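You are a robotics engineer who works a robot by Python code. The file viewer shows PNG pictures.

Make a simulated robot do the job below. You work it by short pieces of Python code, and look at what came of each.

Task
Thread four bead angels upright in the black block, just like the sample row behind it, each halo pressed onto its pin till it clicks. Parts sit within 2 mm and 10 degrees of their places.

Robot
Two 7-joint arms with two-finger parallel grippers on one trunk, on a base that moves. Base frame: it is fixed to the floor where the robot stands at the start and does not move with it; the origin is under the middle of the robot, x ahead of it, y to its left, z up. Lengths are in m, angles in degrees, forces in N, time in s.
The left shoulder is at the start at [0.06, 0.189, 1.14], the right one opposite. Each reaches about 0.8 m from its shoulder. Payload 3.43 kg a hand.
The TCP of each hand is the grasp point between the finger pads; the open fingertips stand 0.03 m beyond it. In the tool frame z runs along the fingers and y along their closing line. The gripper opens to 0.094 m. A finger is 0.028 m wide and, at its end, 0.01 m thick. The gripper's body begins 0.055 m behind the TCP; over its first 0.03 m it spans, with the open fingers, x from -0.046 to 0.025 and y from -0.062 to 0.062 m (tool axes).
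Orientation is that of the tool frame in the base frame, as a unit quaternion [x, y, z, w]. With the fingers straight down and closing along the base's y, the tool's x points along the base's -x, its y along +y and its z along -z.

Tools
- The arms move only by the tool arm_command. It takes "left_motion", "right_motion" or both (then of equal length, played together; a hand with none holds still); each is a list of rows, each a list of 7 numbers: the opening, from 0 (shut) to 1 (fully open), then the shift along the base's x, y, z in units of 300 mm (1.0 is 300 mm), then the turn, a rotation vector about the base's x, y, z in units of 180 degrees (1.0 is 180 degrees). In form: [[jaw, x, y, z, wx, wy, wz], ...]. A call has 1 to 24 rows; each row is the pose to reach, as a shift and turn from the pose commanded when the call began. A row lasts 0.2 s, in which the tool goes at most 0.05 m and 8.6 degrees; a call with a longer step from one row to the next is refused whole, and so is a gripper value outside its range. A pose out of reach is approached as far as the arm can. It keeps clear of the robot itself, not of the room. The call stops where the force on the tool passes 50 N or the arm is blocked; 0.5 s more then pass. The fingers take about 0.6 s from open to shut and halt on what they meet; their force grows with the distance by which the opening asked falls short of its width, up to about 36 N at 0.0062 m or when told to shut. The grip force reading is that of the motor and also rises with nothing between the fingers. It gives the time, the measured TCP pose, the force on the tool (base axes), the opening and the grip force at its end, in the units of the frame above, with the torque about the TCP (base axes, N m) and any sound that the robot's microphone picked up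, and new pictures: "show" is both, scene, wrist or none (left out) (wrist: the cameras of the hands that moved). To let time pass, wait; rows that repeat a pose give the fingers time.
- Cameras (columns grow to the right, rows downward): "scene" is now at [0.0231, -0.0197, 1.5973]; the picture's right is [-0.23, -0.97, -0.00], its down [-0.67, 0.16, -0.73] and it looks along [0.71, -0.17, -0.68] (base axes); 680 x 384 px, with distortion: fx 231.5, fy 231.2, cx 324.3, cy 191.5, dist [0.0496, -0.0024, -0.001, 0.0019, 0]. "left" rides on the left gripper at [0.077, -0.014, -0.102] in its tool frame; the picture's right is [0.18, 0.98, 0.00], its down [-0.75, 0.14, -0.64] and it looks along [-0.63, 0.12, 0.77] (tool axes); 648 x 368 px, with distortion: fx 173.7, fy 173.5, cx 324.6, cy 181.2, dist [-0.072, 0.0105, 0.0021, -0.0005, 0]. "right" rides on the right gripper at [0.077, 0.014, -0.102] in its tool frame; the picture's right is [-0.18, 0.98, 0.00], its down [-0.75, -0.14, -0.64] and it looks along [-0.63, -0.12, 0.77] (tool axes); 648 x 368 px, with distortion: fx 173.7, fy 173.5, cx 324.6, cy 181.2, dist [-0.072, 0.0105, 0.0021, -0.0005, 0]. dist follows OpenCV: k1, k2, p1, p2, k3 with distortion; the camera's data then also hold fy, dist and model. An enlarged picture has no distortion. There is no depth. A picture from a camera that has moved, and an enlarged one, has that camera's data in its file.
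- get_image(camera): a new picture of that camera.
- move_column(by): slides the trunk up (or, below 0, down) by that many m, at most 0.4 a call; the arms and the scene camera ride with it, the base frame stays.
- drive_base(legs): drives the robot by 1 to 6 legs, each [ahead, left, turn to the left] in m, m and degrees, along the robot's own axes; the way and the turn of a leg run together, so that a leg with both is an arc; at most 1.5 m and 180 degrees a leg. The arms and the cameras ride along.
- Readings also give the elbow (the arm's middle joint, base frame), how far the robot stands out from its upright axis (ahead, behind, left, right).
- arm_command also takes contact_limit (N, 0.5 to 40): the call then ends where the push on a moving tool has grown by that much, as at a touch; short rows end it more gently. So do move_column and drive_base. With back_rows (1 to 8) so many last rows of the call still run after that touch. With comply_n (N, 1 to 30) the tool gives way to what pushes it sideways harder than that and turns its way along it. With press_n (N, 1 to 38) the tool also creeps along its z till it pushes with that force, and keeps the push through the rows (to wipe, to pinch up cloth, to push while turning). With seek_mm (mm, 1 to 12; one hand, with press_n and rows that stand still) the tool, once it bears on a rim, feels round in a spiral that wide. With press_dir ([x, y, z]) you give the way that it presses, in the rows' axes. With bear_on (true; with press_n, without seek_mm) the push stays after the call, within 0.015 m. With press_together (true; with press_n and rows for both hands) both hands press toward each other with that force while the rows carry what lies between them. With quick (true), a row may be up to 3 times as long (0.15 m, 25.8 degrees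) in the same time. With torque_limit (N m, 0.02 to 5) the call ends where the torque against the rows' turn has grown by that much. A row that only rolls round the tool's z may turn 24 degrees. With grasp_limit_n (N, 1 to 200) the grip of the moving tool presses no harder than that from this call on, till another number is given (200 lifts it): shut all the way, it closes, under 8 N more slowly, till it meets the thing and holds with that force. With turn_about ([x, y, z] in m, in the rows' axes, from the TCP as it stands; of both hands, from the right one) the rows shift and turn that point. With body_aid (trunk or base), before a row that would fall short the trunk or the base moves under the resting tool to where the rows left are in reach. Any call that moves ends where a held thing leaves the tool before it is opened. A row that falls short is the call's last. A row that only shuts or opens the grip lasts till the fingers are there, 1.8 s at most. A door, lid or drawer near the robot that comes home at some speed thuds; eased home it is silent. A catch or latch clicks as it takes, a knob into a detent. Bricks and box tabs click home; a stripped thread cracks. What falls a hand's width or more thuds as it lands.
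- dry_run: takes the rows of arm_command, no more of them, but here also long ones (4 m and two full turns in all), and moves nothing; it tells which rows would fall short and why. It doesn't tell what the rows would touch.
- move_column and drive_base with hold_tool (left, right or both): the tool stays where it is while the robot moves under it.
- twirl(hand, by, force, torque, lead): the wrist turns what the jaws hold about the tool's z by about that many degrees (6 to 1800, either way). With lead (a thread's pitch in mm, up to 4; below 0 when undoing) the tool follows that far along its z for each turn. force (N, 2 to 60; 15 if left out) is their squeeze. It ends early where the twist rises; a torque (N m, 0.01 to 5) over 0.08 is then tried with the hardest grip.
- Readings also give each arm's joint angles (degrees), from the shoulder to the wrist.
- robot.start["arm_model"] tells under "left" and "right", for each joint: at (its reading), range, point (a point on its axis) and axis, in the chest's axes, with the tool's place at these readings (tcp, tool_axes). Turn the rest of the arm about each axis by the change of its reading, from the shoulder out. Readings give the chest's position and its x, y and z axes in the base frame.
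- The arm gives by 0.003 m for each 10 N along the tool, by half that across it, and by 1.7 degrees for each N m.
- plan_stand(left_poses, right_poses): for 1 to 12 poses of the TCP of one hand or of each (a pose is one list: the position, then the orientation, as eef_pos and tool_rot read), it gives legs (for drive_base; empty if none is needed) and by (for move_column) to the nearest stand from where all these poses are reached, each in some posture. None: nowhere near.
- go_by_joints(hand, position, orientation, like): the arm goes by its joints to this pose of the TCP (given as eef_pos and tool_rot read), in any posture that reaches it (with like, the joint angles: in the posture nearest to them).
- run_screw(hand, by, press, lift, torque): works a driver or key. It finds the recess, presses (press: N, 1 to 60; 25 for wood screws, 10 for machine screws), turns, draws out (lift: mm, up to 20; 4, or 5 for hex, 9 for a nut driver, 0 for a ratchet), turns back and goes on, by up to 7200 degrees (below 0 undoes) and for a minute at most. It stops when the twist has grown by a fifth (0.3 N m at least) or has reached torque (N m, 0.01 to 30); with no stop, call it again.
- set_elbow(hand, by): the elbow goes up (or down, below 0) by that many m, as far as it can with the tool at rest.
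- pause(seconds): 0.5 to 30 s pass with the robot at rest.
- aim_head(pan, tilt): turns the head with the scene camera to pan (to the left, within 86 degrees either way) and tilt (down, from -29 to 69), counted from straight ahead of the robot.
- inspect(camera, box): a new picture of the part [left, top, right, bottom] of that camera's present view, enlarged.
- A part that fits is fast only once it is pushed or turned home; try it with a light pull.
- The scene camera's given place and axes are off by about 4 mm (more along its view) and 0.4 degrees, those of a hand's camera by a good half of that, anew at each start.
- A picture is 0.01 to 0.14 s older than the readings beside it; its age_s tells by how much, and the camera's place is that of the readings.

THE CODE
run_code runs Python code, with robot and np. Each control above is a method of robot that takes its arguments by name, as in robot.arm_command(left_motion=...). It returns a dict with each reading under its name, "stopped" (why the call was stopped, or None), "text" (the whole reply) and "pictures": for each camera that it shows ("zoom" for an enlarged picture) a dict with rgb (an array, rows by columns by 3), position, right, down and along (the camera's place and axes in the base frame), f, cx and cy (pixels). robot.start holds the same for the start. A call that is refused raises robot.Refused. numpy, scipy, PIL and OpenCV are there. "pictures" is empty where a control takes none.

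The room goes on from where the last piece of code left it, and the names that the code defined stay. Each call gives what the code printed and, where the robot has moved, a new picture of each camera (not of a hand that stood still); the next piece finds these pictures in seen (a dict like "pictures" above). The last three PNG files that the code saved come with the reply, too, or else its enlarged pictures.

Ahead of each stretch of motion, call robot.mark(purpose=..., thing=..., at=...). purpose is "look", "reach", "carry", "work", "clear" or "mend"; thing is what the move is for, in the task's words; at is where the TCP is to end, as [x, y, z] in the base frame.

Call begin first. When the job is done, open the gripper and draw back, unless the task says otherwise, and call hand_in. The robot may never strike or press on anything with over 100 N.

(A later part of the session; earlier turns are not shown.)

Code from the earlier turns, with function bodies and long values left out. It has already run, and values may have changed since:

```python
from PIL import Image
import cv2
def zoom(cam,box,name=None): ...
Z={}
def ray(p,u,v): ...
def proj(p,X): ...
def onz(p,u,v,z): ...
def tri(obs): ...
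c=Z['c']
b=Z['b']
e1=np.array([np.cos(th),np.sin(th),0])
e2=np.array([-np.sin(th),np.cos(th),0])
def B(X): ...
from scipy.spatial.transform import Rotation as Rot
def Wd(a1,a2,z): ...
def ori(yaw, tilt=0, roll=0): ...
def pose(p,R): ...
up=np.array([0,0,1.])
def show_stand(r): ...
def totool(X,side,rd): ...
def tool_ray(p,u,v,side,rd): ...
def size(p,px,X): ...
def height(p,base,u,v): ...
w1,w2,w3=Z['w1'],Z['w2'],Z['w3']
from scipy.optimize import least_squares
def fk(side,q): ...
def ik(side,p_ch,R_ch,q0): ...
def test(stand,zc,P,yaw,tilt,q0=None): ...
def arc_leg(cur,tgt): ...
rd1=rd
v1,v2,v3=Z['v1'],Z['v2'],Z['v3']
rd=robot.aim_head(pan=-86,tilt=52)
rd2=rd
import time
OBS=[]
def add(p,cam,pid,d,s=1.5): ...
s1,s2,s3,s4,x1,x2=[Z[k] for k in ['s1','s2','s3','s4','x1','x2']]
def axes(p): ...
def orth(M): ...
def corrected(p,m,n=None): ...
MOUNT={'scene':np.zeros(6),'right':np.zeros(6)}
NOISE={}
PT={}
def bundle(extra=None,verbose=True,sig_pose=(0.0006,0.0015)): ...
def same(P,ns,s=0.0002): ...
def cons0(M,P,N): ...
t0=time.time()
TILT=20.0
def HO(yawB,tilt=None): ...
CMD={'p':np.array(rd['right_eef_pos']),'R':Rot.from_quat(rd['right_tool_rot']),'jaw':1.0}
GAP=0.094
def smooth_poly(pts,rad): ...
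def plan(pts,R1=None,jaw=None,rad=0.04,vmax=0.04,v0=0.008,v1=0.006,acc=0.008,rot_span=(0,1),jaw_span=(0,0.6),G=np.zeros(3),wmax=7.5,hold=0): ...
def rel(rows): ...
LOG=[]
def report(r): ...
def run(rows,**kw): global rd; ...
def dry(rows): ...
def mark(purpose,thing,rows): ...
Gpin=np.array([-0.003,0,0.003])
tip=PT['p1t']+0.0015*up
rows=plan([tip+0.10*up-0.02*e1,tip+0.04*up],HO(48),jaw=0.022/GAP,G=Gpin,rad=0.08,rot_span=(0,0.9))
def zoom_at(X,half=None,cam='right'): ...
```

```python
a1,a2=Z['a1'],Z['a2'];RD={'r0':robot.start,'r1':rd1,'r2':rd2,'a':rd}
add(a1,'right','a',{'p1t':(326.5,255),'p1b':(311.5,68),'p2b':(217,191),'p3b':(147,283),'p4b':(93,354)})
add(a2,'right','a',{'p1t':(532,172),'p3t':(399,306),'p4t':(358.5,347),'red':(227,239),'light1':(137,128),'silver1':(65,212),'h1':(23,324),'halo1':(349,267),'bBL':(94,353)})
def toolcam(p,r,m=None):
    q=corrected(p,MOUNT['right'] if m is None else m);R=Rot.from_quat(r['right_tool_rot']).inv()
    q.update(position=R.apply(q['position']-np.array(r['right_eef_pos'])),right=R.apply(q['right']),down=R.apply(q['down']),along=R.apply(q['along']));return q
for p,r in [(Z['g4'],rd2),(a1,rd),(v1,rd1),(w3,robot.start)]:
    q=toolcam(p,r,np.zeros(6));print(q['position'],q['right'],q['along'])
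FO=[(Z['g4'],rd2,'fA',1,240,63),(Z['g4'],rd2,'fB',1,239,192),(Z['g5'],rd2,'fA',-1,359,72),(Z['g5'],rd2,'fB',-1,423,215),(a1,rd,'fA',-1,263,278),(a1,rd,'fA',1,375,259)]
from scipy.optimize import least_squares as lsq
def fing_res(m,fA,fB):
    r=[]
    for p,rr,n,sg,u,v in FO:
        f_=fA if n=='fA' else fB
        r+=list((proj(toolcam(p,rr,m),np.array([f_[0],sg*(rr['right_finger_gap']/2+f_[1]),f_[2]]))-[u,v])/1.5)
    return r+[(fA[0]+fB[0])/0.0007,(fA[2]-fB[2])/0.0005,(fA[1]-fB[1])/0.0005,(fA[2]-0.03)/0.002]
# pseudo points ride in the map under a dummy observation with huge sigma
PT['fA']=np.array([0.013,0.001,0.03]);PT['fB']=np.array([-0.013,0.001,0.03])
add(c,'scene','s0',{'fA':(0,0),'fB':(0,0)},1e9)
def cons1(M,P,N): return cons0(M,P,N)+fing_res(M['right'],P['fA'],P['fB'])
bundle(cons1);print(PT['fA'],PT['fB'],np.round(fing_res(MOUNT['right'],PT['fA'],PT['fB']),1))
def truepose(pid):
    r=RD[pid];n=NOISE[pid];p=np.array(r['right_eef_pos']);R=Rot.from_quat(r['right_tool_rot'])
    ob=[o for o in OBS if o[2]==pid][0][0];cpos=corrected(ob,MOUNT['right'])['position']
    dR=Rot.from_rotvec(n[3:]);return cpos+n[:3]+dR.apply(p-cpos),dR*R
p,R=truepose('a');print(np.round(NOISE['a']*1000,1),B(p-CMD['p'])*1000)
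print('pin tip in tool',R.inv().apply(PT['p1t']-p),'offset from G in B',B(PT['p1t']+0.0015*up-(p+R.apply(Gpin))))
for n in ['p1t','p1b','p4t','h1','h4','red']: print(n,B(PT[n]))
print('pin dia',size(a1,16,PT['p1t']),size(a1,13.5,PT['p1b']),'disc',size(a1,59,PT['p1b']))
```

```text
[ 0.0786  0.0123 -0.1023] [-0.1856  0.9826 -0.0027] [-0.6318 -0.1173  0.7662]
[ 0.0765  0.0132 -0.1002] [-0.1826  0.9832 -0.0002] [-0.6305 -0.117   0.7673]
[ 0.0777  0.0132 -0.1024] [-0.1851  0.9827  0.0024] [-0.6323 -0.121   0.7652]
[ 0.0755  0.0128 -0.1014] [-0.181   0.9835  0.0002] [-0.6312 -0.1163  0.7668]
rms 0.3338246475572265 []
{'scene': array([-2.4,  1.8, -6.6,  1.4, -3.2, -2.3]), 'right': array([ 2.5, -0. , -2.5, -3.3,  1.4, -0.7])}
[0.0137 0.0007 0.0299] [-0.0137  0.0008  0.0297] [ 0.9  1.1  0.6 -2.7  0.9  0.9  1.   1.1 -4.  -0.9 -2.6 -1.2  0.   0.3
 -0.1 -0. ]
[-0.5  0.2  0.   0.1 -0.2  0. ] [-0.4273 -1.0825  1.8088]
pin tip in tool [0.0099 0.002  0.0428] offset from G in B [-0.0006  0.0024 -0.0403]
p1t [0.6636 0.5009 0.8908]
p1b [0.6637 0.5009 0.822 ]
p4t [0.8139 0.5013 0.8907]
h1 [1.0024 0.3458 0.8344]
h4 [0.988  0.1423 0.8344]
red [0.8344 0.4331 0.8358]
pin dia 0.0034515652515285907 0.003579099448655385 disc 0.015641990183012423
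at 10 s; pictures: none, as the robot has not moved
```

```python
MT=[(Z['g4'],rd2),(a1,rd),(v1,rd1),(w3,robot.start)]
def nominal():
    Ps=[];As=[]
    for p,r in MT:
        R=Rot.from_quat(r['right_tool_rot']).inv();Ps.append(R.apply(p['position']-np.array(r['right_eef_pos'])));As.append(R.as_matrix()@orth(axes(p)))
    return np.mean(Ps,0),orth(np.mean(As,0)),np.std(Ps,0)
print(nominal())
CP=np.array([0.077,0.014,-0.102])
al=np.array([-0.6310,-0.1178,0.7668]);al/=np.linalg.norm(al);ri=np.array([al[1],-al[0],0]);ri/=np.linalg.norm(ri);CA=np.array([ri,np.cross(al,ri),al]).T;print(CA.T)
def toolcam(p,r=None,m=None):
    q=dict(p);q.update(position=CP,right=CA[:,0],down=CA[:,1],along=CA[:,2]);return corrected(q,MOUNT['right'] if m is None else m)
def toolpose(p,n=None):
    A=orth(axes(p));pos=np.array(p['position'])
    if n is not None: A=Rot.from_rotvec(n[3:]).as_matrix()@A;pos=pos+n[:3]
    R=Rot.from_matrix(A@CA.T);return pos-R.apply(CP),R
for sp in [(0.0006,0.0015),(0.00005,0.0001)]:
    bundle(cons1,sig_pose=sp);print(PT['fA'],PT['fB'],np.round(fing_res(MOUNT['right'],PT['fA'],PT['fB']),1))
    print({k:np.round(v*1000,1) for k,v in NOISE.items()})
    p,R=toolpose(a1,NOISE['a']);print('true-cmd',B(p-CMD['p'])*1000,np.degrees(B((R*CMD['R'].inv()).as_rotvec())))
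    print('offset from G in B',B(PT['p1t']+0.0015*up-(p+R.apply(Gpin))))
    for n in ['p1t','p1b','p4t','h1','h4','red']: print(n,B(PT[n]))
```

```text
(array([ 0.0771,  0.0129, -0.1016]), array([[-0.1836, -0.7534, -0.6315],
       [ 0.983 , -0.1407, -0.1179],
       [-0.0001, -0.6424,  0.7664]]), array([0.0012, 0.0004, 0.0009]))
[[-0.1835  0.983   0.    ]
 [-0.7538 -0.1407 -0.6419]
 [-0.631  -0.1178  0.7668]]
rms 0.33012759592784524 []
{'scene': array([-1.6,  1.8, -6.4,  1. , -2. , -1.2]), 'right': array([ 1.2, -0.6, -2.8, -2.7,  0.4,  1.4])}
[0.0137 0.0006 0.03  ] [-0.0139  0.0006  0.0299] [ 0.2  0.4  0.1 -2.4 -0.3 -0.1  0.5  1.1  0.1  0.  -0.5 -0.1 -0.3  0.3
 -0.1  0. ]
{'r0': array([ 0.2, -0.1, -0.2, -0.4,  0.1, -0.7]), 'r1': array([-0.2, -0.3, -0.2,  0.3,  2. , -1.1]), 'r2': array([ 0.2,  0.3,  0.2,  0.4, -0.6,  0.7]), 's0': array([-0.2,  0. , -0. ,  0.3,  0.1, -0.3]), 's2': array([ 0.1,  0. ,  0. , -0.3, -0.1,  0.4]), 'a': array([-0.2,  0.1,  0.2, -0.1, -0.6, -0.1])}
true-cmd [ 1.1592 -0.7834  0.3698] [-0.0028  0.2386  0.058 ]
offset from G in B [-0.0013  0.0006 -0.0392]
p1t [0.6645 0.4994 0.8904]
p1b [0.6646 0.4994 0.8216]
p4t [0.8147 0.4994 0.8903]
h1 [1.003  0.3435 0.8337]
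h4 [0.9884 0.1401 0.8337]
red [0.8352 0.4312 0.8352]
rms 0.6244487917054932 [('r1', 'p4b', array([ 0.8, -2.2])), ('r1', 'halo1', array([ 0.3, -2. ])), ('r1', 'g1F', array([ 0.5, -2. ])), ('r2', 'p4t', array([0.2, 2.4]))]
{'scene': array([-2.1,  0.8, -6.3, -0.2, -1.7, -0.2]), 'right': array([ 1. ,  0.2, -2.9, -1.6,  0.8,  3. ])}
[0.0136 0.0005 0.0292] [-0.0139  0.0005  0.029 ] [ 0.4 -0.   0.2 -2.9 -0.3  0.2  0.6  1.1  0.4  0.  -0.6 -0.2 -0.4  0.4
  0.  -0.4]
{'r0': array([-0.,  0., -0., -0.,  0.,  0.]), 'r1': array([-0. , -0.1, -0. , -0.1,  0.1, -0.1]), 'r2': array([ 0.1,  0.1,  0. ,  0.1, -0.1,  0.1]), 's0': array([-0.,  0., -0.,  0., -0., -0.]), 's2': array([ 0., -0.,  0., -0.,  0.,  0.]), 'a': array([-0., -0.,  0., -0., -0., -0.])}
true-cmd [ 1.2949 -0.7867  0.165 ] [-0.0099  0.2735  0.061 ]
offset from G in B [-0.002   0.0001 -0.0377]
p1t [0.664  0.4989 0.8917]
p1b [0.664  0.4989 0.8231]
p4t [0.8132 0.4988 0.8917]
h1 [1.0028 0.3433 0.8338]
h4 [0.9878 0.1401 0.8338]
red [0.8351 0.4313 0.8357]
at 10 s; pictures: none, as the robot has not moved
```

```python
SP=(0.0005,0.0015)
bundle(cons1,sig_pose=SP,verbose=False)
p,R=toolpose(a1,NOISE['a'])
d=PT['p1t']+0.0015*up-(p+R.apply(Gpin))
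g0=CMD['p']+CMD['R'].apply(Gpin)
rows=plan([g0+d*[1,1,0.25],g0+d],jaw=0.013/GAP,G=Gpin,rad=0.01,vmax=0.016,v0=0.006,v1=0.003,acc=0.005,jaw_span=(0.3,1))
rows.append((0.0,rows[-1][1],rows[-1][2]))
mark('reach','first pin',rows); run(rows,grasp_limit_n=20)
def zoom_tool(X,half=8):
    p=robot.get_image(camera='right')['pictures']['right']
    uv=np.atleast_2d(proj(toolcam(p),np.atleast_2d(X)))
    box=[max(0,uv[:,0].min()-half),max(0,uv[:,1].min()-half),min(648,uv[:,0].max()+half),min(368,uv[:,1].max()+half)]
    return zoom('right',[int(round(x)) for x in box])
DN=np.array([np.sin(np.radians(TILT)),0,np.cos(np.radians(TILT))])  # straight down, in tool axes
Z['b1']=zoom_tool([Gpin,Gpin+0.08*DN],12)
```

```text
t 12.9 stop None tcp [0.6607 0.4961 0.8942] err mm [-0.1 -1.2  0.8] deg [-0.17  0.1   0.08] F [0.5 0.4 0.2] gap 0.0028 grip 22.5 q [33.5, -2.5, 71.2, 88.2, -40.2, 4.4, 48.0] chest z 1.139
    ["right joints allow a turn about the tool's z of: [120.0, -340.0]"]
at 13 s; pictures: scene, right, 065_zoom.png
```

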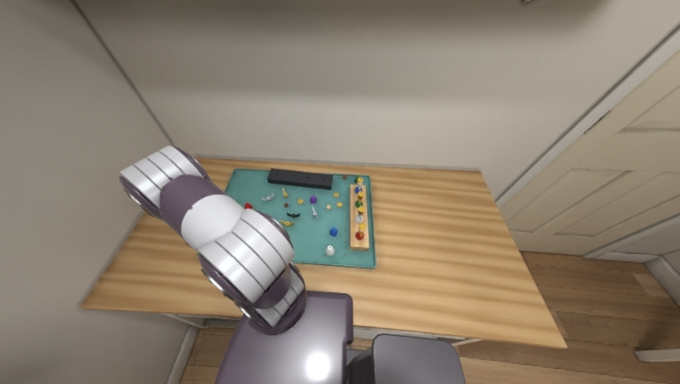

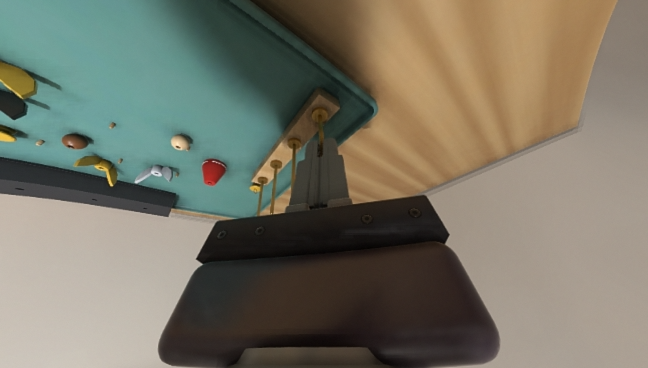

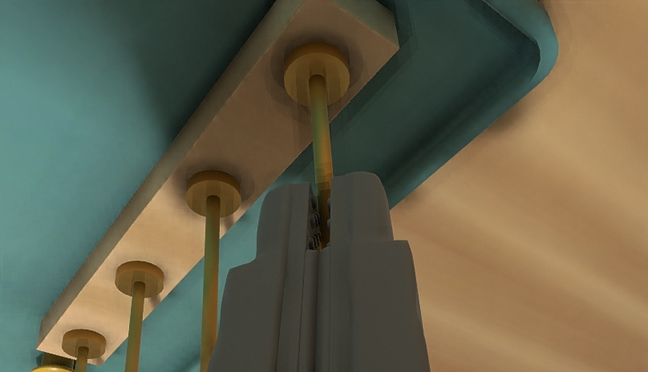

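```python
RD['b']=rd
add(Z['b1'],'right','b',{'p2b':(213,199),'p3b':(139,284),'p4b':(83,349)})
Gd=Gpin+0.0703*DN
g0=CMD['p']+CMD['R'].apply(Gd)
HB=-4.1
h=PT['h4'].copy()
rows=plan([g0+0.062*up,h+0.06*up,h+0.031*up],HO(HB),G=Gd,rad=[0.04,0.05],v0=0.005,v1=0.005,rot_span=(0.1,0.9))
dry(rows)
mark('carry','first pin',rows); run(rows)
Z['c1']=zoom_tool([Gd-0.02*DN,Gd+0.04*DN],10)
Z['c2']=zoom_at([PT['h3'],PT['h4'],PT['bFR'],PT['bBR'],PT['dark2'],PT['halo3']],6)
```

```text
18 rows; every row is in reach
t 18.0 stop None tcp [0.9837 0.1382 0.9376] err mm [-0.8 -2.1  0.8] deg [-0.18  0.19 -0.05] F [-0.3 -0.3  0.4] gap 0.0028 grip 22.6 q [97.0, 34.8, 32.7, 68.2, 2.3, 24.4, -5.0] chest z 1.1426
    ["right joints allow a turn about the tool's z of: [170.0, -160.0]"]
at 18 s; pictures: scene, right, 070_zoom.png, 072_zoom.png
```

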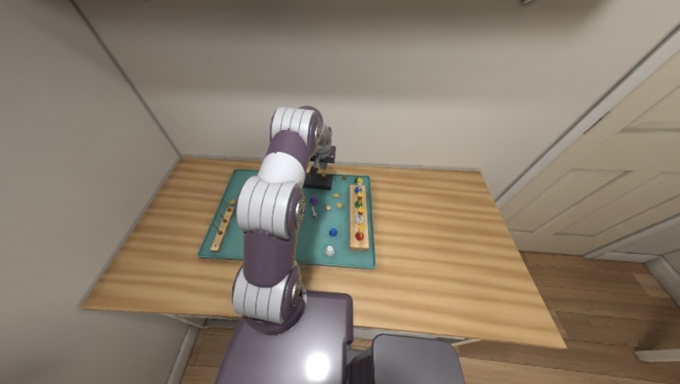

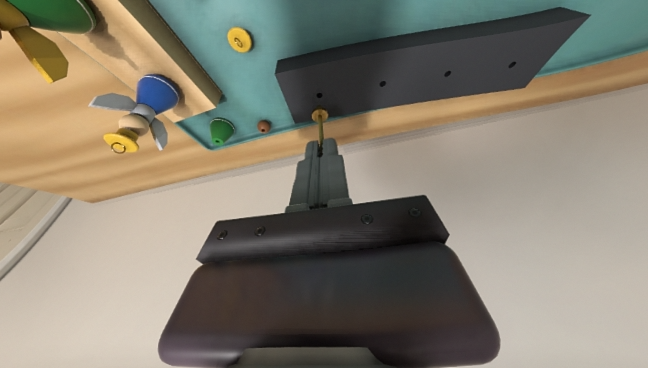

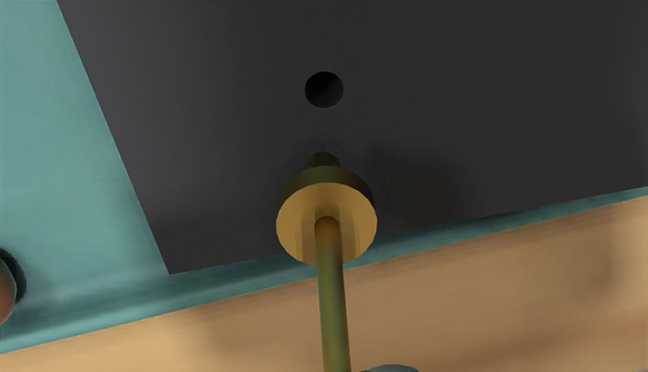

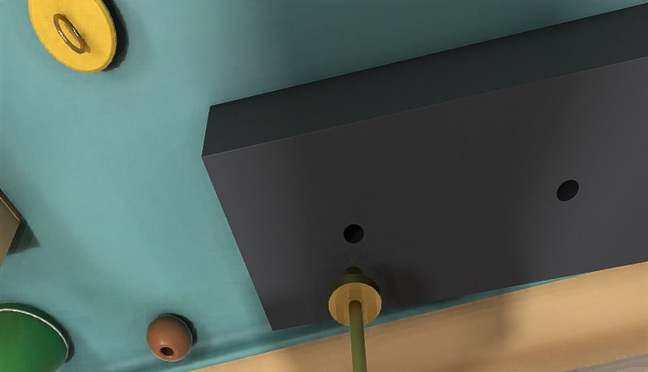

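```python
RD['c']=rd
Z['c3']=zoom('right',[430,0,600,100])
Z['c4']=zoom('right',[85,65,280,165])
```

```text
at 18 s; pictures: 074_zoom.png, 075_zoom.png
```

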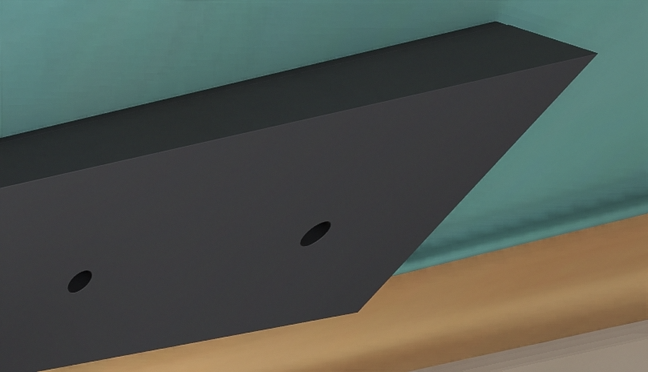

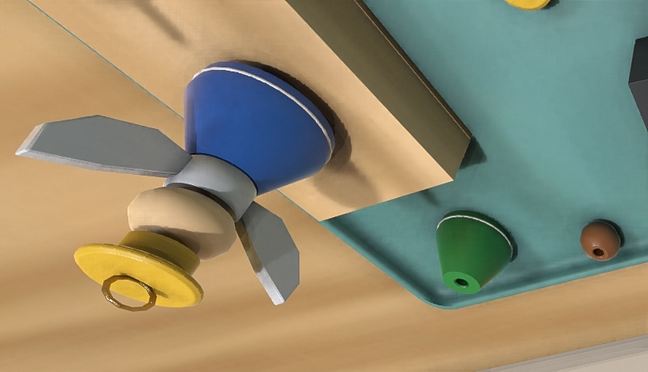

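```python
c1,c2,c3,c4=[Z[k] for k in ['c1','c2','c3','c4']]
add(c1,'right','c',{'h4':(324,89.5),'bBR':(170,274)})
add(c2,'right','c',{'h4':(353.5,233.5),'h3':(567.5,190),'bFR':(202,157),'bBR':(272,330),'dark2':(167,352),'halo3':(72,29)},1.2)
add(c3,'right','c',{'h2':(79.5,281.5),'h1':(315.5,233.5),'bFL':(598,53),'bBL':(358,312)})
add(c4,'right','c',{'green':(461,282.5),'dark2':(598,252.5)})
def cons2(M,P,N):
    r=cons1(M,P,N)
    r+=list((P['h1']-2*P['h2']+P['h3'])/0.0001)+list((P['h2']-2*P['h3']+P['h4'])/0.0001)
    r+=[(np.linalg.norm(P['h1']-P['h4'])-0.204)/0.0003,(np.linalg.norm(P['p1b']-P['p4b'])-0.15)/0.0003]
    return r
bundle(cons2,sig_pose=SP)
for n in ['p1t','p1b','h1','h2','h3','h4','green','dark2']: print(n,B(PT[n]))
print(np.round(NOISE['b']*1000,1),np.round(NOISE['c']*1000,1))
pb,Rb=toolpose(Z['b1'],NOISE['b']);print('disc in tool at pick',Rb.inv().apply(PT['p1b']-pb),'nominal',Gd)
def onplane(q,u,v,n,X0):
    o,d=ray(q,u,v);return o+d*((X0-o)@n)/(d@n)
Gb=Rb.inv().apply(PT['p1b']-pb)
print('by ray b',onplane(toolcam(Z['b1']),317.5,81,DN,Gb),'by ray c',onplane(toolcam(c1),327,224,DN,Gb))
G=onplane(toolcam(c1),327,224,DN,Gb)
p,R=toolpose(c1,NOISE['c']);print('true-cmd',B(p-CMD['p'])*1000,np.degrees(B((R*CMD['R'].inv()).as_rotvec())))
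print('hole - disc',B(PT['h4']-(p+R.apply(G)))*1000)
print('disc dia',size(toolcam(c1),101,G),'hole dia',size(c1,38.5,PT['h4']),'stub',size(toolcam(c1),28,G+0.01*DN))
for L in [0.003,0.004,0.01,0.012,0.014,0.016]: print(L,proj(toolcam(c1),G+L*DN))
```

```text
rms 0.3658963915153072 []
{'scene': array([-2.1,  1.7, -7.6,  1.2, -1.2, -0.9]), 'right': array([ 1.2, -0.6, -3. , -3. , -0.1,  1.2])}
p1t [0.6645 0.4989 0.891 ]
p1b [0.6645 0.4989 0.8224]
h1 [1.0034 0.3431 0.8341]
h2 [0.9984 0.2752 0.8341]
h3 [0.9933 0.2074 0.8341]
h4 [0.9883 0.1396 0.8341]
green [ 1.0108 -0.0118  0.8361]
dark2 [1.0254 0.0481 0.8208]
[-0.1  0.2 -0.1  0.2  0.4  0.3] [-0.1  0.1 -0.1 -0.1  0.3  0.3]
disc in tool at pick [ 0.0207 -0.0003  0.0684] nominal [0.021  0.     0.0691]
by ray b [0.0208 0.0001 0.0684] by ray c [0.021  0.0001 0.0683]
true-cmd [ 1.9709 -2.0066  0.5401] [-0.0737  0.1783  0.0067]
hole - disc [ -1.6184   1.5133 -31.9225]
disc dia 0.015898968736832445 hole dia 0.0064755633094286435 stub 0.00453748604776659
0.003 [326.0538 211.3262]
0.004 [325.7421 207.1507]
0.01 [323.9093 182.6001]
0.012 [323.3123 174.6029]
0.014 [322.722  166.6961]
0.016 [322.1384 158.8784]
at 18 s; pictures: none, as the robot has not moved
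```

```python
d=PT['h4']+0.004*up-(p+R.apply(G))
g0=CMD['p'].copy()
rows=plan([g0+d*[1,1,0.3],g0+d],rad=0.004,vmax=0.005,v0=0.004,v1=0.002,acc=0.003)
mark('carry','first pin',rows); run(rows,contact_limit=4)
Z['d1']=zoom_tool([Gd-0.02*DN,Gd+0.04*DN],10)
im=c1['rgb'][40:200,260:400].astype(float);im=np.clip(im*3.5,0,255).astype(np.uint8)
Image.fromarray(im).resize((560,640),Image.BICUBIC).save('enh.png')
Image.fromarray(Z['d1']['rgb']).save('d1.png')
```

```text
t 19.5 stop None tcp [0.9838 0.1394 0.9108] err mm [ 0.9 -2.4  1.9] deg [0.01 0.34 0.1 ] F [-1.8  0.1  0.9] gap 0.0028 grip 22.3 q [96.8, 37.9, 33.7, 67.0, 2.3, 21.7, -4.8] chest z 1.1426
    ["right joints allow a turn about the tool's z of: [170.0, -160.0]"]
at 19 s; pictures: scene, right, enh.png, d1.png
```

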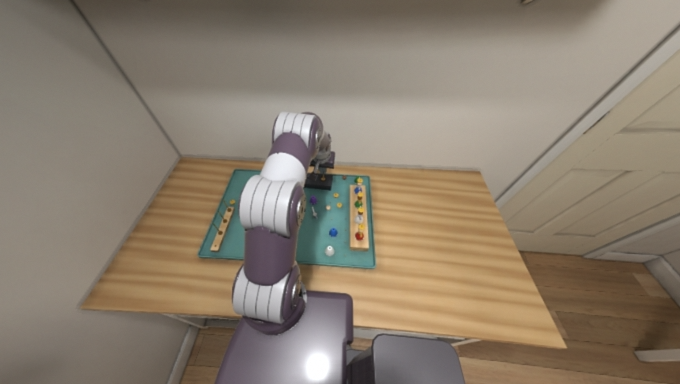

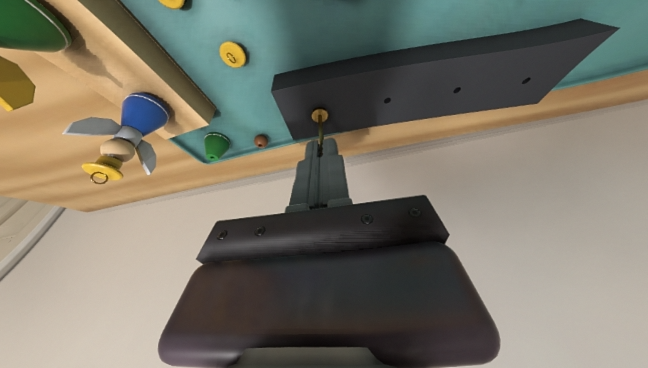

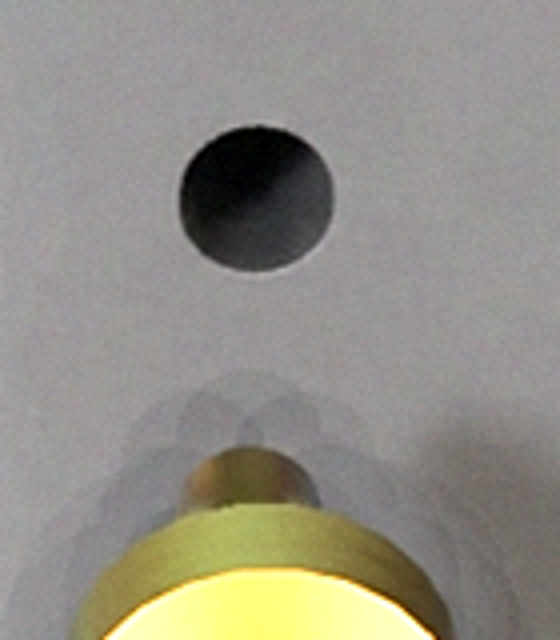

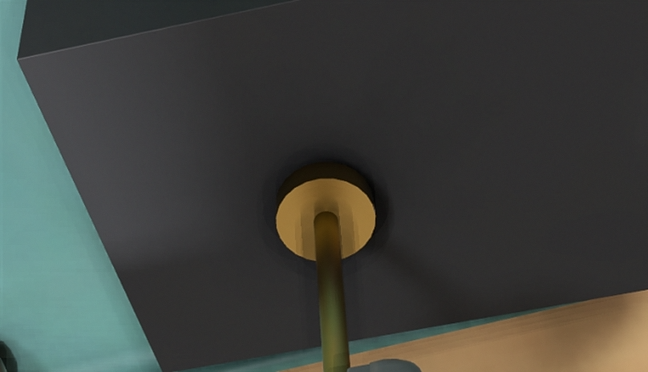

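```python
from scipy.ndimage import map_coordinates, gaussian_filter
def edges(img,uv,nrm,search,pol=0,minc=4.0,sig=0.9,prefer=None):
    """img: HxW or HxWxC float. returns offset along nrm and strength"""
    ts=np.arange(-search-3,search+3.01,0.5);tan=np.stack([-nrm[:,1],nrm[:,0]],1)
    im=img if img.ndim==3 else img[...,None];prof=0
    for k in (-1.5,-0.5,0.5,1.5):
        P=uv[:,None,:]+ts[None,:,None]*nrm[:,None,:]+k*tan[:,None,:]
        prof=prof+np.stack([map_coordinates(im[...,c_],[P[...,1],P[...,0]],order=1,mode='nearest') for c_ in range(im.shape[2])],-1)/4
    g=gaussian_filter(prof,(0,sig*2,0),order=(0,1,0))*2
    sc=np.linalg.norm(g,axis=-1) if pol==0 else pol*g.sum(-1)
    sc[:,:6]=0;sc[:,-6:]=0
    w=sc*np.exp(-0.5*(ts/(prefer or 1e9))**2)
    i=np.clip(w.argmax(1),1,len(ts)-2);n=np.arange(len(uv))
    for _ in range(3):
        i=np.clip(i+(sc[n,i+1]>sc[n,i]).astype(int)-((sc[n,i-1]>sc[n,i])&(sc[n,i+1]<=sc[n,i])).astype(int),1,len(ts)-2)
    a_,b_,c_=sc[n,i-1],sc[n,i],sc[n,i+1]
    off=ts[i]+0.5*np.clip(0.5*(a_-c_)/np.minimum(a_-2*b_+c_,-1e-9),-1,1)
    ok=(b_>minc)&(uv[:,0]>4)&(uv[:,0]<im.shape[1]-5)&(uv[:,1]>4)&(uv[:,1]<im.shape[0]-5)&(np.abs(off)<search-0.4)
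    return off,ok,b_
def gripper_mask(p,gap,extra=None):
    q=toolcam(p);m=np.zeros(p['rgb'].shape[:2],np.uint8)
    boxes=[[(-0.015,0.015),(s_*(gap/2-0.001),s_*(gap/2+0.012)),(0.0,0.031)] for s_ in(1,-1)]+[[(-0.016,0.016),(s_*(gap/2-0.001),s_*(gap/2+0.018)),(-0.06,0.012)] for s_ in(1,-1)]+[[(-0.046,0.026),(-0.065,0.065),(-0.07,-0.053)]]+(extra or [])
    for bx in boxes:
        X=np.array([[x,y,z] for x in bx[0] for y in bx[1] for z in bx[2]])
        cv2.fillConvexPoly(m,cv2.convexHull(np.clip(proj(q,X),-5000,5000).astype(np.int32)),1)
    return cv2.dilate(m,np.ones((7,7),np.uint8))
def unmasked(m,uv):
    i=np.clip(np.round(uv).astype(int),0,[m.shape[1]-1,m.shape[0]-1]);return m[i[:,1],i[:,0]]==0
BC=(PT['h1']+PT['h4'])/2;by=(PT['h1']-PT['h4']);by[2]=0;by/=np.linalg.norm(by);bx=np.cross(by,up)
print('block heading',np.degrees(np.arctan2(bx@e2,bx@e1)),[np.round([(PT[k]-BC)@bx,(PT[k]-BC)@by],4) for k in ['bFL','bFR','bBL','bBR']])
HOLE=[BC+by*(0.102-0.068*i) for i in range(4)]
BD=np.array([0.031,0.14,0.0032])
def block_samples(D,holes):
    w,l,rh=D;X=[];N=[];K=[]
    for t in np.linspace(-0.97,0.97,70):
        X+=[BC+w*bx+t*l*by,BC-w*bx+t*l*by];N+=[bx,-bx];K+=[0,1]
    for t in np.linspace(-0.9,0.9,20):
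        X+=[BC+t*w*bx+l*by,BC+t*w*bx-l*by];N+=[by,-by];K+=[2,3]
    for i in holes:
        for t in np.linspace(0,2*np.pi,16,endpoint=False):
            n=np.cos(t)*bx+np.sin(t)*by;X.append(HOLE[i]+rh*n);N.append(n);K.append(4)
    return np.array(X),np.array(N),np.array(K)
def imnormal(q,X,N,T):
    uv=proj(q,X);t=proj(q,X+1e-4*T)-uv;n=np.stack([-t[:,1],t[:,0]],1);n/=np.linalg.norm(n,axis=1,keepdims=True)+1e-12
    s_=np.sign(((proj(q,X+1e-4*N)-uv)*n).sum(1));return uv,n*s_[:,None]
def locate(p,gap,holes=(),extra=None,fitdim=False,show=None,n0=None):
    g=np.log(p['rgb'].astype(float).mean(2)+12)*60;m=gripper_mask(p,gap,extra)
    x=np.r_[np.zeros(6) if n0 is None else n0,BD];sc=p['f']/300
    for search in (7*sc,3.5*sc,2.5):
        q=corrected(p,MOUNT['right'],x[:6]);X,N,K=block_samples(x[6:],holes)
        uv,n=imnormal(q,X,N,np.cross(up,N));cam=q['position']
        facing=((cam-X)*N).sum(1)>0
        pol=np.where(facing&(K<4),-1,1)
        off,ok,st=edges(g,uv,n*pol[:,None],search,1,1.2);off=off*pol
        ok&=unmasked(m,uv)&(((X-cam)@q['along'])>0.03)&~(facing&(K>1)&(K<4))
        tg=uv+off[:,None]*n
        def f(x):
            Xs=block_samples(x[6:],holes)[0][ok]
            r=((proj(corrected(p,MOUNT['right'],x[:6]),Xs)-tg[ok])*n[ok]).sum(1)/0.5
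            return np.r_[r,x[:3]/0.0007,x[3:6]/0.0015,(x[6:]-BD)/(0.002 if fitdim else 1e-6)]
        s=least_squares(f,x,x_scale=0.001,loss='cauchy',f_scale=1.5);x=s.x
    r=s.fun[:ok.sum()]*0.5;cov=np.linalg.inv(s.jac.T@s.jac)
    print('locate: n',[int((ok&(K==k)).sum()) for k in range(5)],'med',round(float(np.median(np.abs(r))),2),'inl',int((np.abs(r)<1).sum()),'corr',np.round(B(x[:3])*1000,2),np.round(B(x[3:6])*1000,1),('dims',x[6:]) if fitdim else '')
    if show:
        im=cv2.resize(p['rgb'],None,fx=2,fy=2,interpolation=cv2.INTER_CUBIC).copy()
        for (u,v),rr in zip(proj(corrected(p,MOUNT['right'],x[:6]),block_samples(x[6:],holes)[0][ok]),r): cv2.circle(im,(int(2*u+1),int(2*v+1)),1,(0,255,0) if abs(rr)<1 else (255,0,0),-1)
        Image.fromarray(im).save(show)
    return x[:6]
def block_pic():
    p=robot.get_image(camera='right')['pictures']['right'];q=corrected(p,MOUNT['right'])
    X=block_samples(BD,())[0];X=X[((X-q['position'])@q['along'])>0.06];uv=proj(q,X)
    uv=uv[(uv[:,0]>70)&(uv[:,0]<590)&(uv[:,1]>0)]
    return zoom('right',[int(uv[:,0].min()-6),int(max(0,uv[:,1].min()-6)),int(uv[:,0].max()+6),int(uv[:,1].max()+6)])
Z['d2']=block_pic();print(Z['d2']['f'])
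n=locate(Z['d2'],0.003,holes=(0,1,2),fitdim=True,show='loc.png')
p,R=toolpose(Z['d2'],n);print('true-cmd',B(p-CMD['p'])*1000,np.degrees(B((R*CMD['R'].inv()).as_rotvec())))
G2=onplane(toolcam(Z['d1']),326,219.5,DN,G);print(G2,'hole-disc',B(HOLE[3]-(p+R.apply(G2)))*1000)
```

```text
block heading -4.232437356693378 [array([-0.032 ,  0.1394]), array([-0.0317, -0.1402]), array([0.0317, 0.1399]), array([ 0.0319, -0.1399])]
304.6
locate: n [70, 66, 16, 20, 48] med 0.07 inl 219 corr [0.52 0.75 1.25] [ 2.  -0.6  1.3] ('dims', array([0.032 , 0.1399, 0.0032]))
true-cmd [ 2.1833 -1.6056  2.4938] [-0.0505  0.246   0.0921]
[0.0212 0.     0.0683] hole-disc [ 0.0736 -0.3387 -5.9419]
at 19 s; pictures: loc.png
```

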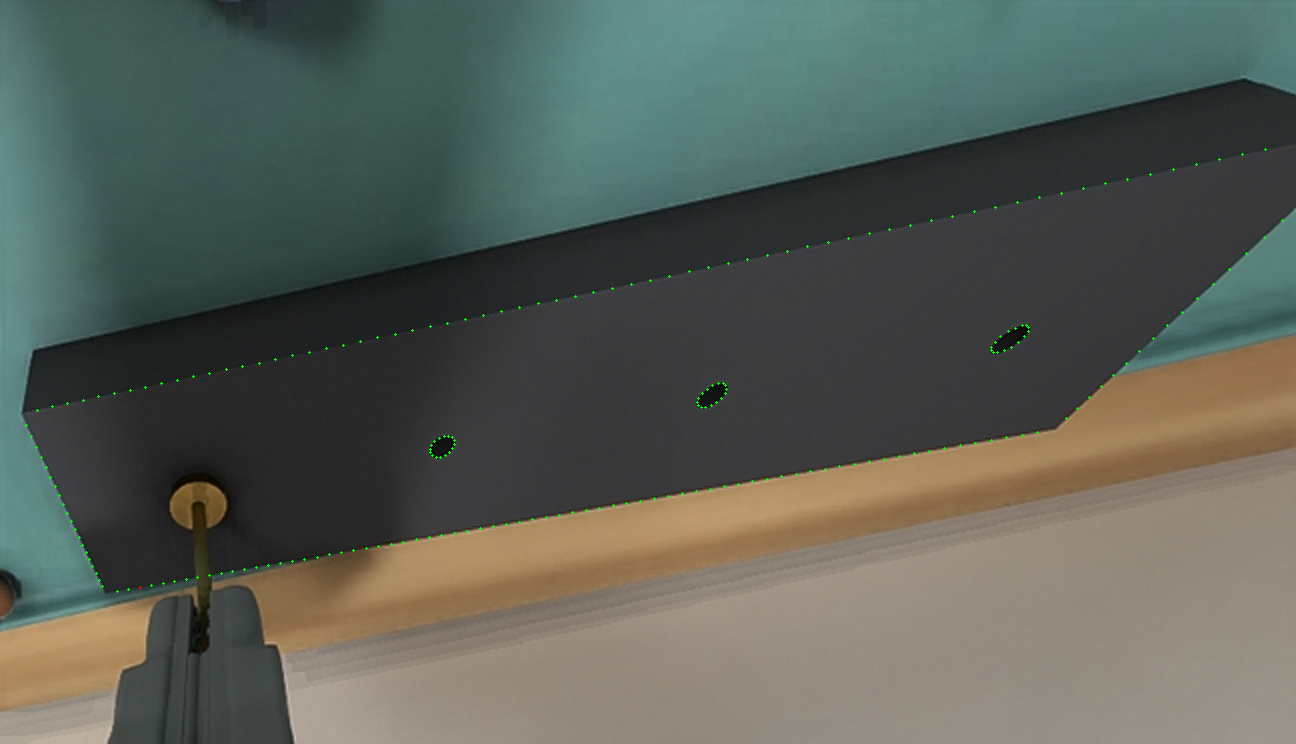

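```python
BD=np.array([0.032,0.14,0.0032])
g0=CMD['p'].copy()
rows=[(0.0,g0-0.0003*e1-0.0017*up,CMD['R']),(0.0,g0-0.0005*e1-0.0032*up,CMD['R'])]
mark('carry','first pin',rows); run(rows,contact_limit=4)
Z['e1']=zoom_tool([Gd-0.02*DN,Gd+0.04*DN],10)
Z['e2']=block_pic()
n=locate(Z['e2'],0.003,holes=(0,1,2))
p,R=toolpose(Z['e2'],n);print('true-cmd',B(p-CMD['p'])*1000,np.degrees(B((R*CMD['R'].inv()).as_rotvec())))
print('hole-disc',B(HOLE[3]-(p+R.apply(G2)))*1000)
```

```text
t 20.6 stop stopped in row 2 (right hand): the force on the tool changed by as much as was asked; the commanded pose now lies on the row's line, as far along as the tool got tcp [0.9835 0.1395 0.9107] err mm [0. 0. 0.] deg [-0.07  0.09  0.09] F [ 0.1 -0.4  0.9] gap 0.0028 grip 22.6 q [96.8, 37.6, 33.9, 67.3, 2.5, 21.2, -5.1] chest z 1.1425
    ["right joints allow a turn about the tool's z of: [170.0, -160.0]", "stopped in row 2 (right hand): the force on the tool changed by as much as was asked; the commanded pose now lies on the row's line, as far along as the tool got"]
locate: n [59, 66, 15, 20, 48] med 0.05 inl 208 corr [ 1.36  0.41 -0.42] [0.5 0.1 1.7] 
true-cmd [ 1.4336  0.7516 -0.4173] [-0.0236  0.0501  0.0703]
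hole-disc [-0.0087 -0.3695 -4.8345]
at 21 s; pictures: scene, 084_zoom.png, 086_zoom.png
```

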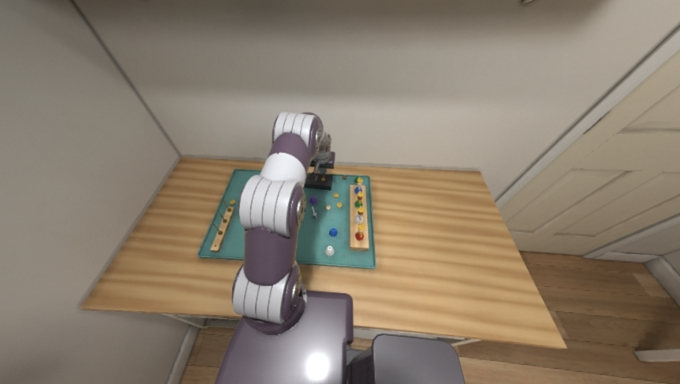

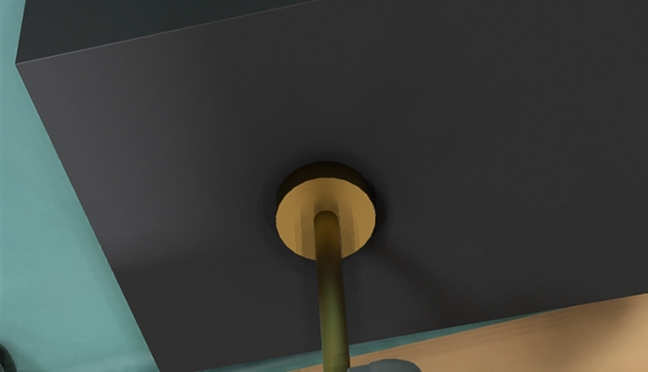

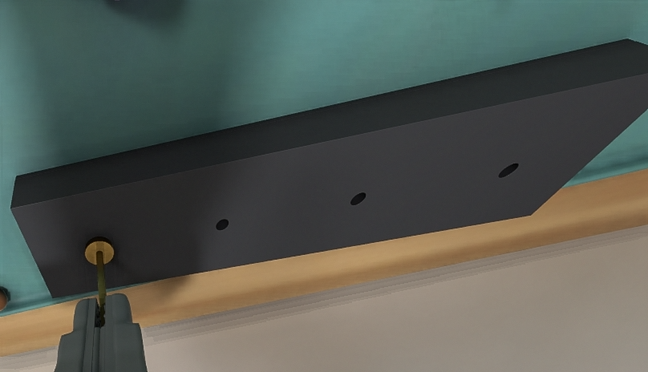

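```python
def anchor(p,R): CMD.update(p=np.array(p),R=R)
def release(thing,gap):
    rows=[(gap/GAP,CMD['p'].copy(),CMD['R'])];mark('clear',thing,rows);return run(rows)
def Gpos(G): return CMD['p']+CMD['R'].apply(G)
anchor(p,R)
release('first pin',0.014)
Z['e3']=zoom_tool([Gd-0.07*DN,Gd+0.02*DN],8)
tip=PT['p2t']+0.0015*up
g0=Gpos(Gpin)
rows=plan([g0+0.065*up,tip+0.075*up,tip+0.04*up],HO(48),jaw=0.022/GAP,G=Gpin,rad=[0.03,0.04],v0=0.008,v1=0.006,rot_span=(0.1,0.9),jaw_span=(0.1,0.5))
dry(rows)
```

```text
t 21.1 stop None tcp [0.9834 0.1396 0.9105] err mm [-1.5 -0.7  0.2] deg [-0.06  0.16  0.01] F [-0.6  0.8 -1.4] gap 0.014 grip 0.0 q [96.8, 37.6, 33.9, 67.3, 2.5, 21.3, -5.0] chest z 1.1426
    ["right joints allow a turn about the tool's z of: [170.0, -160.0]"]
17 rows; every row is in reach
at 21 s; pictures: scene, right, 090_zoom.png
```

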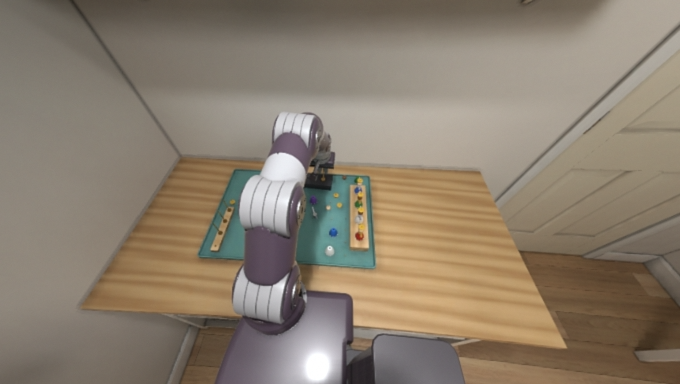

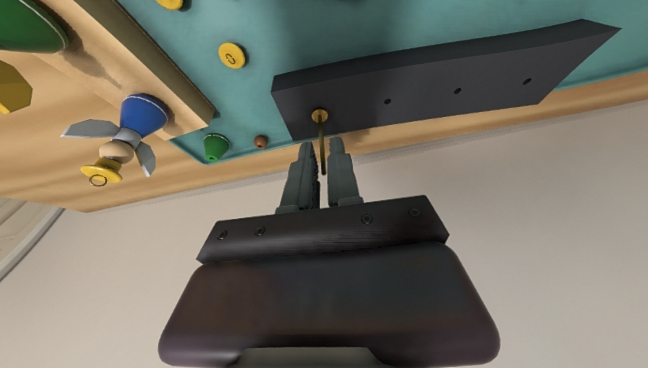

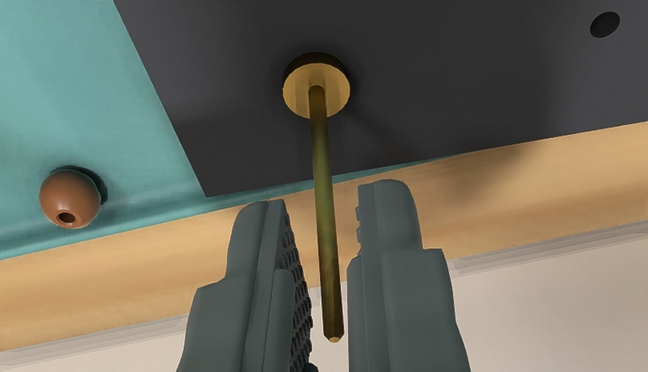

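```python
Z['e4']=block_pic();n=locate(Z['e4'],0.014,holes=(0,1,2))
q=corrected(Z['e3'],MOUNT['right'],n)
print('disc',B(onz(q,316.5,91,BC[2]+0.004)-HOLE[3])*1000,'tip height',height(q,HOLE[3],334,340)-BC[2],B(onz(q,334,340,BC[2]+0.075)-HOLE[3])*1000)
mark('reach','second pin',rows); run(rows)
Z['f1']=zoom_at([PT['p2t']+0.02*up,PT['p2b']-0.005*up],12)
```

```text
locate: n [58, 66, 16, 20, 48] med 0.05 inl 208 corr [ 1.28  0.47 -0.61] [ 0.5 -0.7  1.6] 
disc [0.518  0.2584 4.    ] tip height 0.0745886457876418 [-0.5864  0.3853 75.    ]
t 25.5 stop None tcp [0.7104 0.496  0.9337] err mm [-1.4  0.  -0.6] deg [-0.05  0.19 -0.13] F [-0.3 -0.2  0.3] gap 0.0215 grip 0.1 q [40.8, 10.7, 44.2, 101.1, -3.4, 4.0, 4.8] chest z 1.1415
    ["right joints allow a turn about the tool's z of: [170.0, -330.0]"]
at 26 s; pictures: scene, right, 094_zoom.png, 097_zoom.png
```

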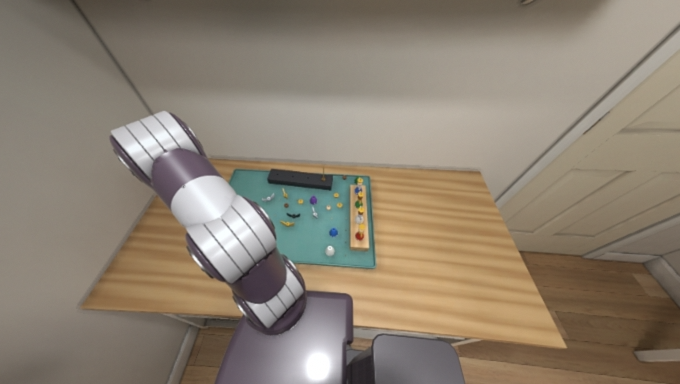

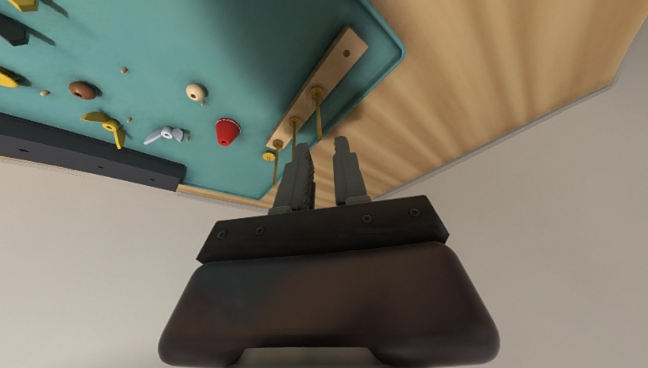

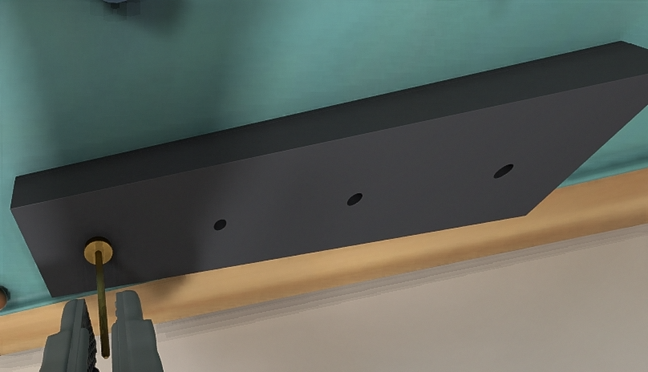

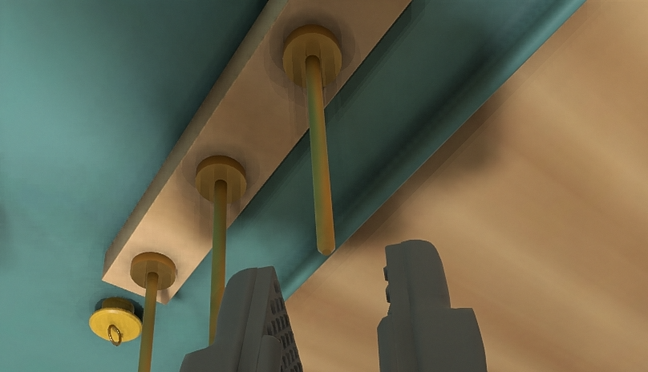

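```python
def fix(obs,s=1.2):
    def f(x):
        r=[(proj(corrected(p,MOUNT['right'],x),PT[k])-uv)/s for p,d in obs for k,uv in d.items()]
        return np.r_[np.concatenate(r),x[:3]/0.0007,x[3:]/0.0015]
    s_=least_squares(f,np.zeros(6),x_scale=0.001,loss='soft_l1');x=s_.x
    print('fix res',np.round(s_.fun[:-6]*s,1),'corr',np.round(B(x[:3])*1000,1));return x
def settle(pic,n):
    p,R=toolpose(pic,n);print('true-cmd',np.round(B(p-CMD['p'])*1000,1),np.round(np.degrees(B((R*CMD['R'].inv()).as_rotvec())),2));anchor(p,R);return p,R
def take_pin(k,yaw,name):
    tip=PT['p%dt'%k]+0.0015*up;g0=Gpos(Gpin);d=tip-g0;print('offset',B(d)*1000)
    rows=plan([g0+d*[1,1,0.25],tip],HO(yaw),jaw=0.013/GAP,G=Gpin,rad=0.01,vmax=0.016,v0=0.006,v1=0.003,acc=0.005,jaw_span=(0.3,1))
    rows.append((0.0,rows[-1][1],rows[-1][2]))
    mark('reach',name,rows); run(rows,grasp_limit_n=20)
def carry_pin(i,name):
    g0=Gpos(Gd);h=HOLE[i]
    rows=plan([g0+0.062*up,h+0.06*up,h+0.029*up],HO(HB),G=Gd,rad=[0.04,0.05],v0=0.005,v1=0.005,rot_span=(0.1,0.9))
    mark('carry',name,rows); run(rows)
n=fix([(Z['f1'],{'p2b':(312.5,60),'p3b':(220.5,182),'p4b':(153,273),'p2t':(326,246),'halo1':(115,322)})]);settle(Z['f1'],n)
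take_pin(2,48,'second pin')
Z['f2']=zoom_tool([Gpin,Gpin+0.08*DN],12)
if 0.002<rd['right_finger_gap']<0.004:
    carry_pin(2,'second pin')
    Z['f3']=block_pic();Z['f4']=zoom_tool([Gd-0.02*DN,Gd+0.04*DN],10)
```

```text
fix res [-0.5 -0.1  0.5  0.   0.4  0.4 -0.2 -0.2  0.4  1.8] corr [0.4 0.8 0.6]
true-cmd [-1.8  0.2  0.2] [ 0.12  0.16 -0.3 ]
offset [  1.7586  -0.1804 -40.1991]
t 27.7 stop None tcp [0.7121 0.496  0.8935] err mm [ 0.3  0.  -0.8] deg [-0.32  0.27  0.19] F [-0.8  0.5 -0.2] gap 0.0028 grip 30.4 q [41.1, 11.2, 56.3, 90.8, -6.8, 2.0, 7.5] chest z 1.1415
    ["right joints allow a turn about the tool's z of: [170.0, -330.0]"]
t 32.0 stop None tcp [0.9904 0.2086 0.9361] err mm [0.9 0.9 0.9] deg [-0.13  0.08  0.42] F [-0.1 -0.4 -0.1] gap 0.0031 grip 22.3 q [88.5, 36.0, 31.0, 69.0, -4.2, 24.1, 8.6] chest z 1.1415
    ["right joints allow a turn about the tool's z of: [160.0, -180.0]"]
at 32 s; pictures: scene, right, 101_zoom.png, 104_zoom.png, 106_zoom.png
```

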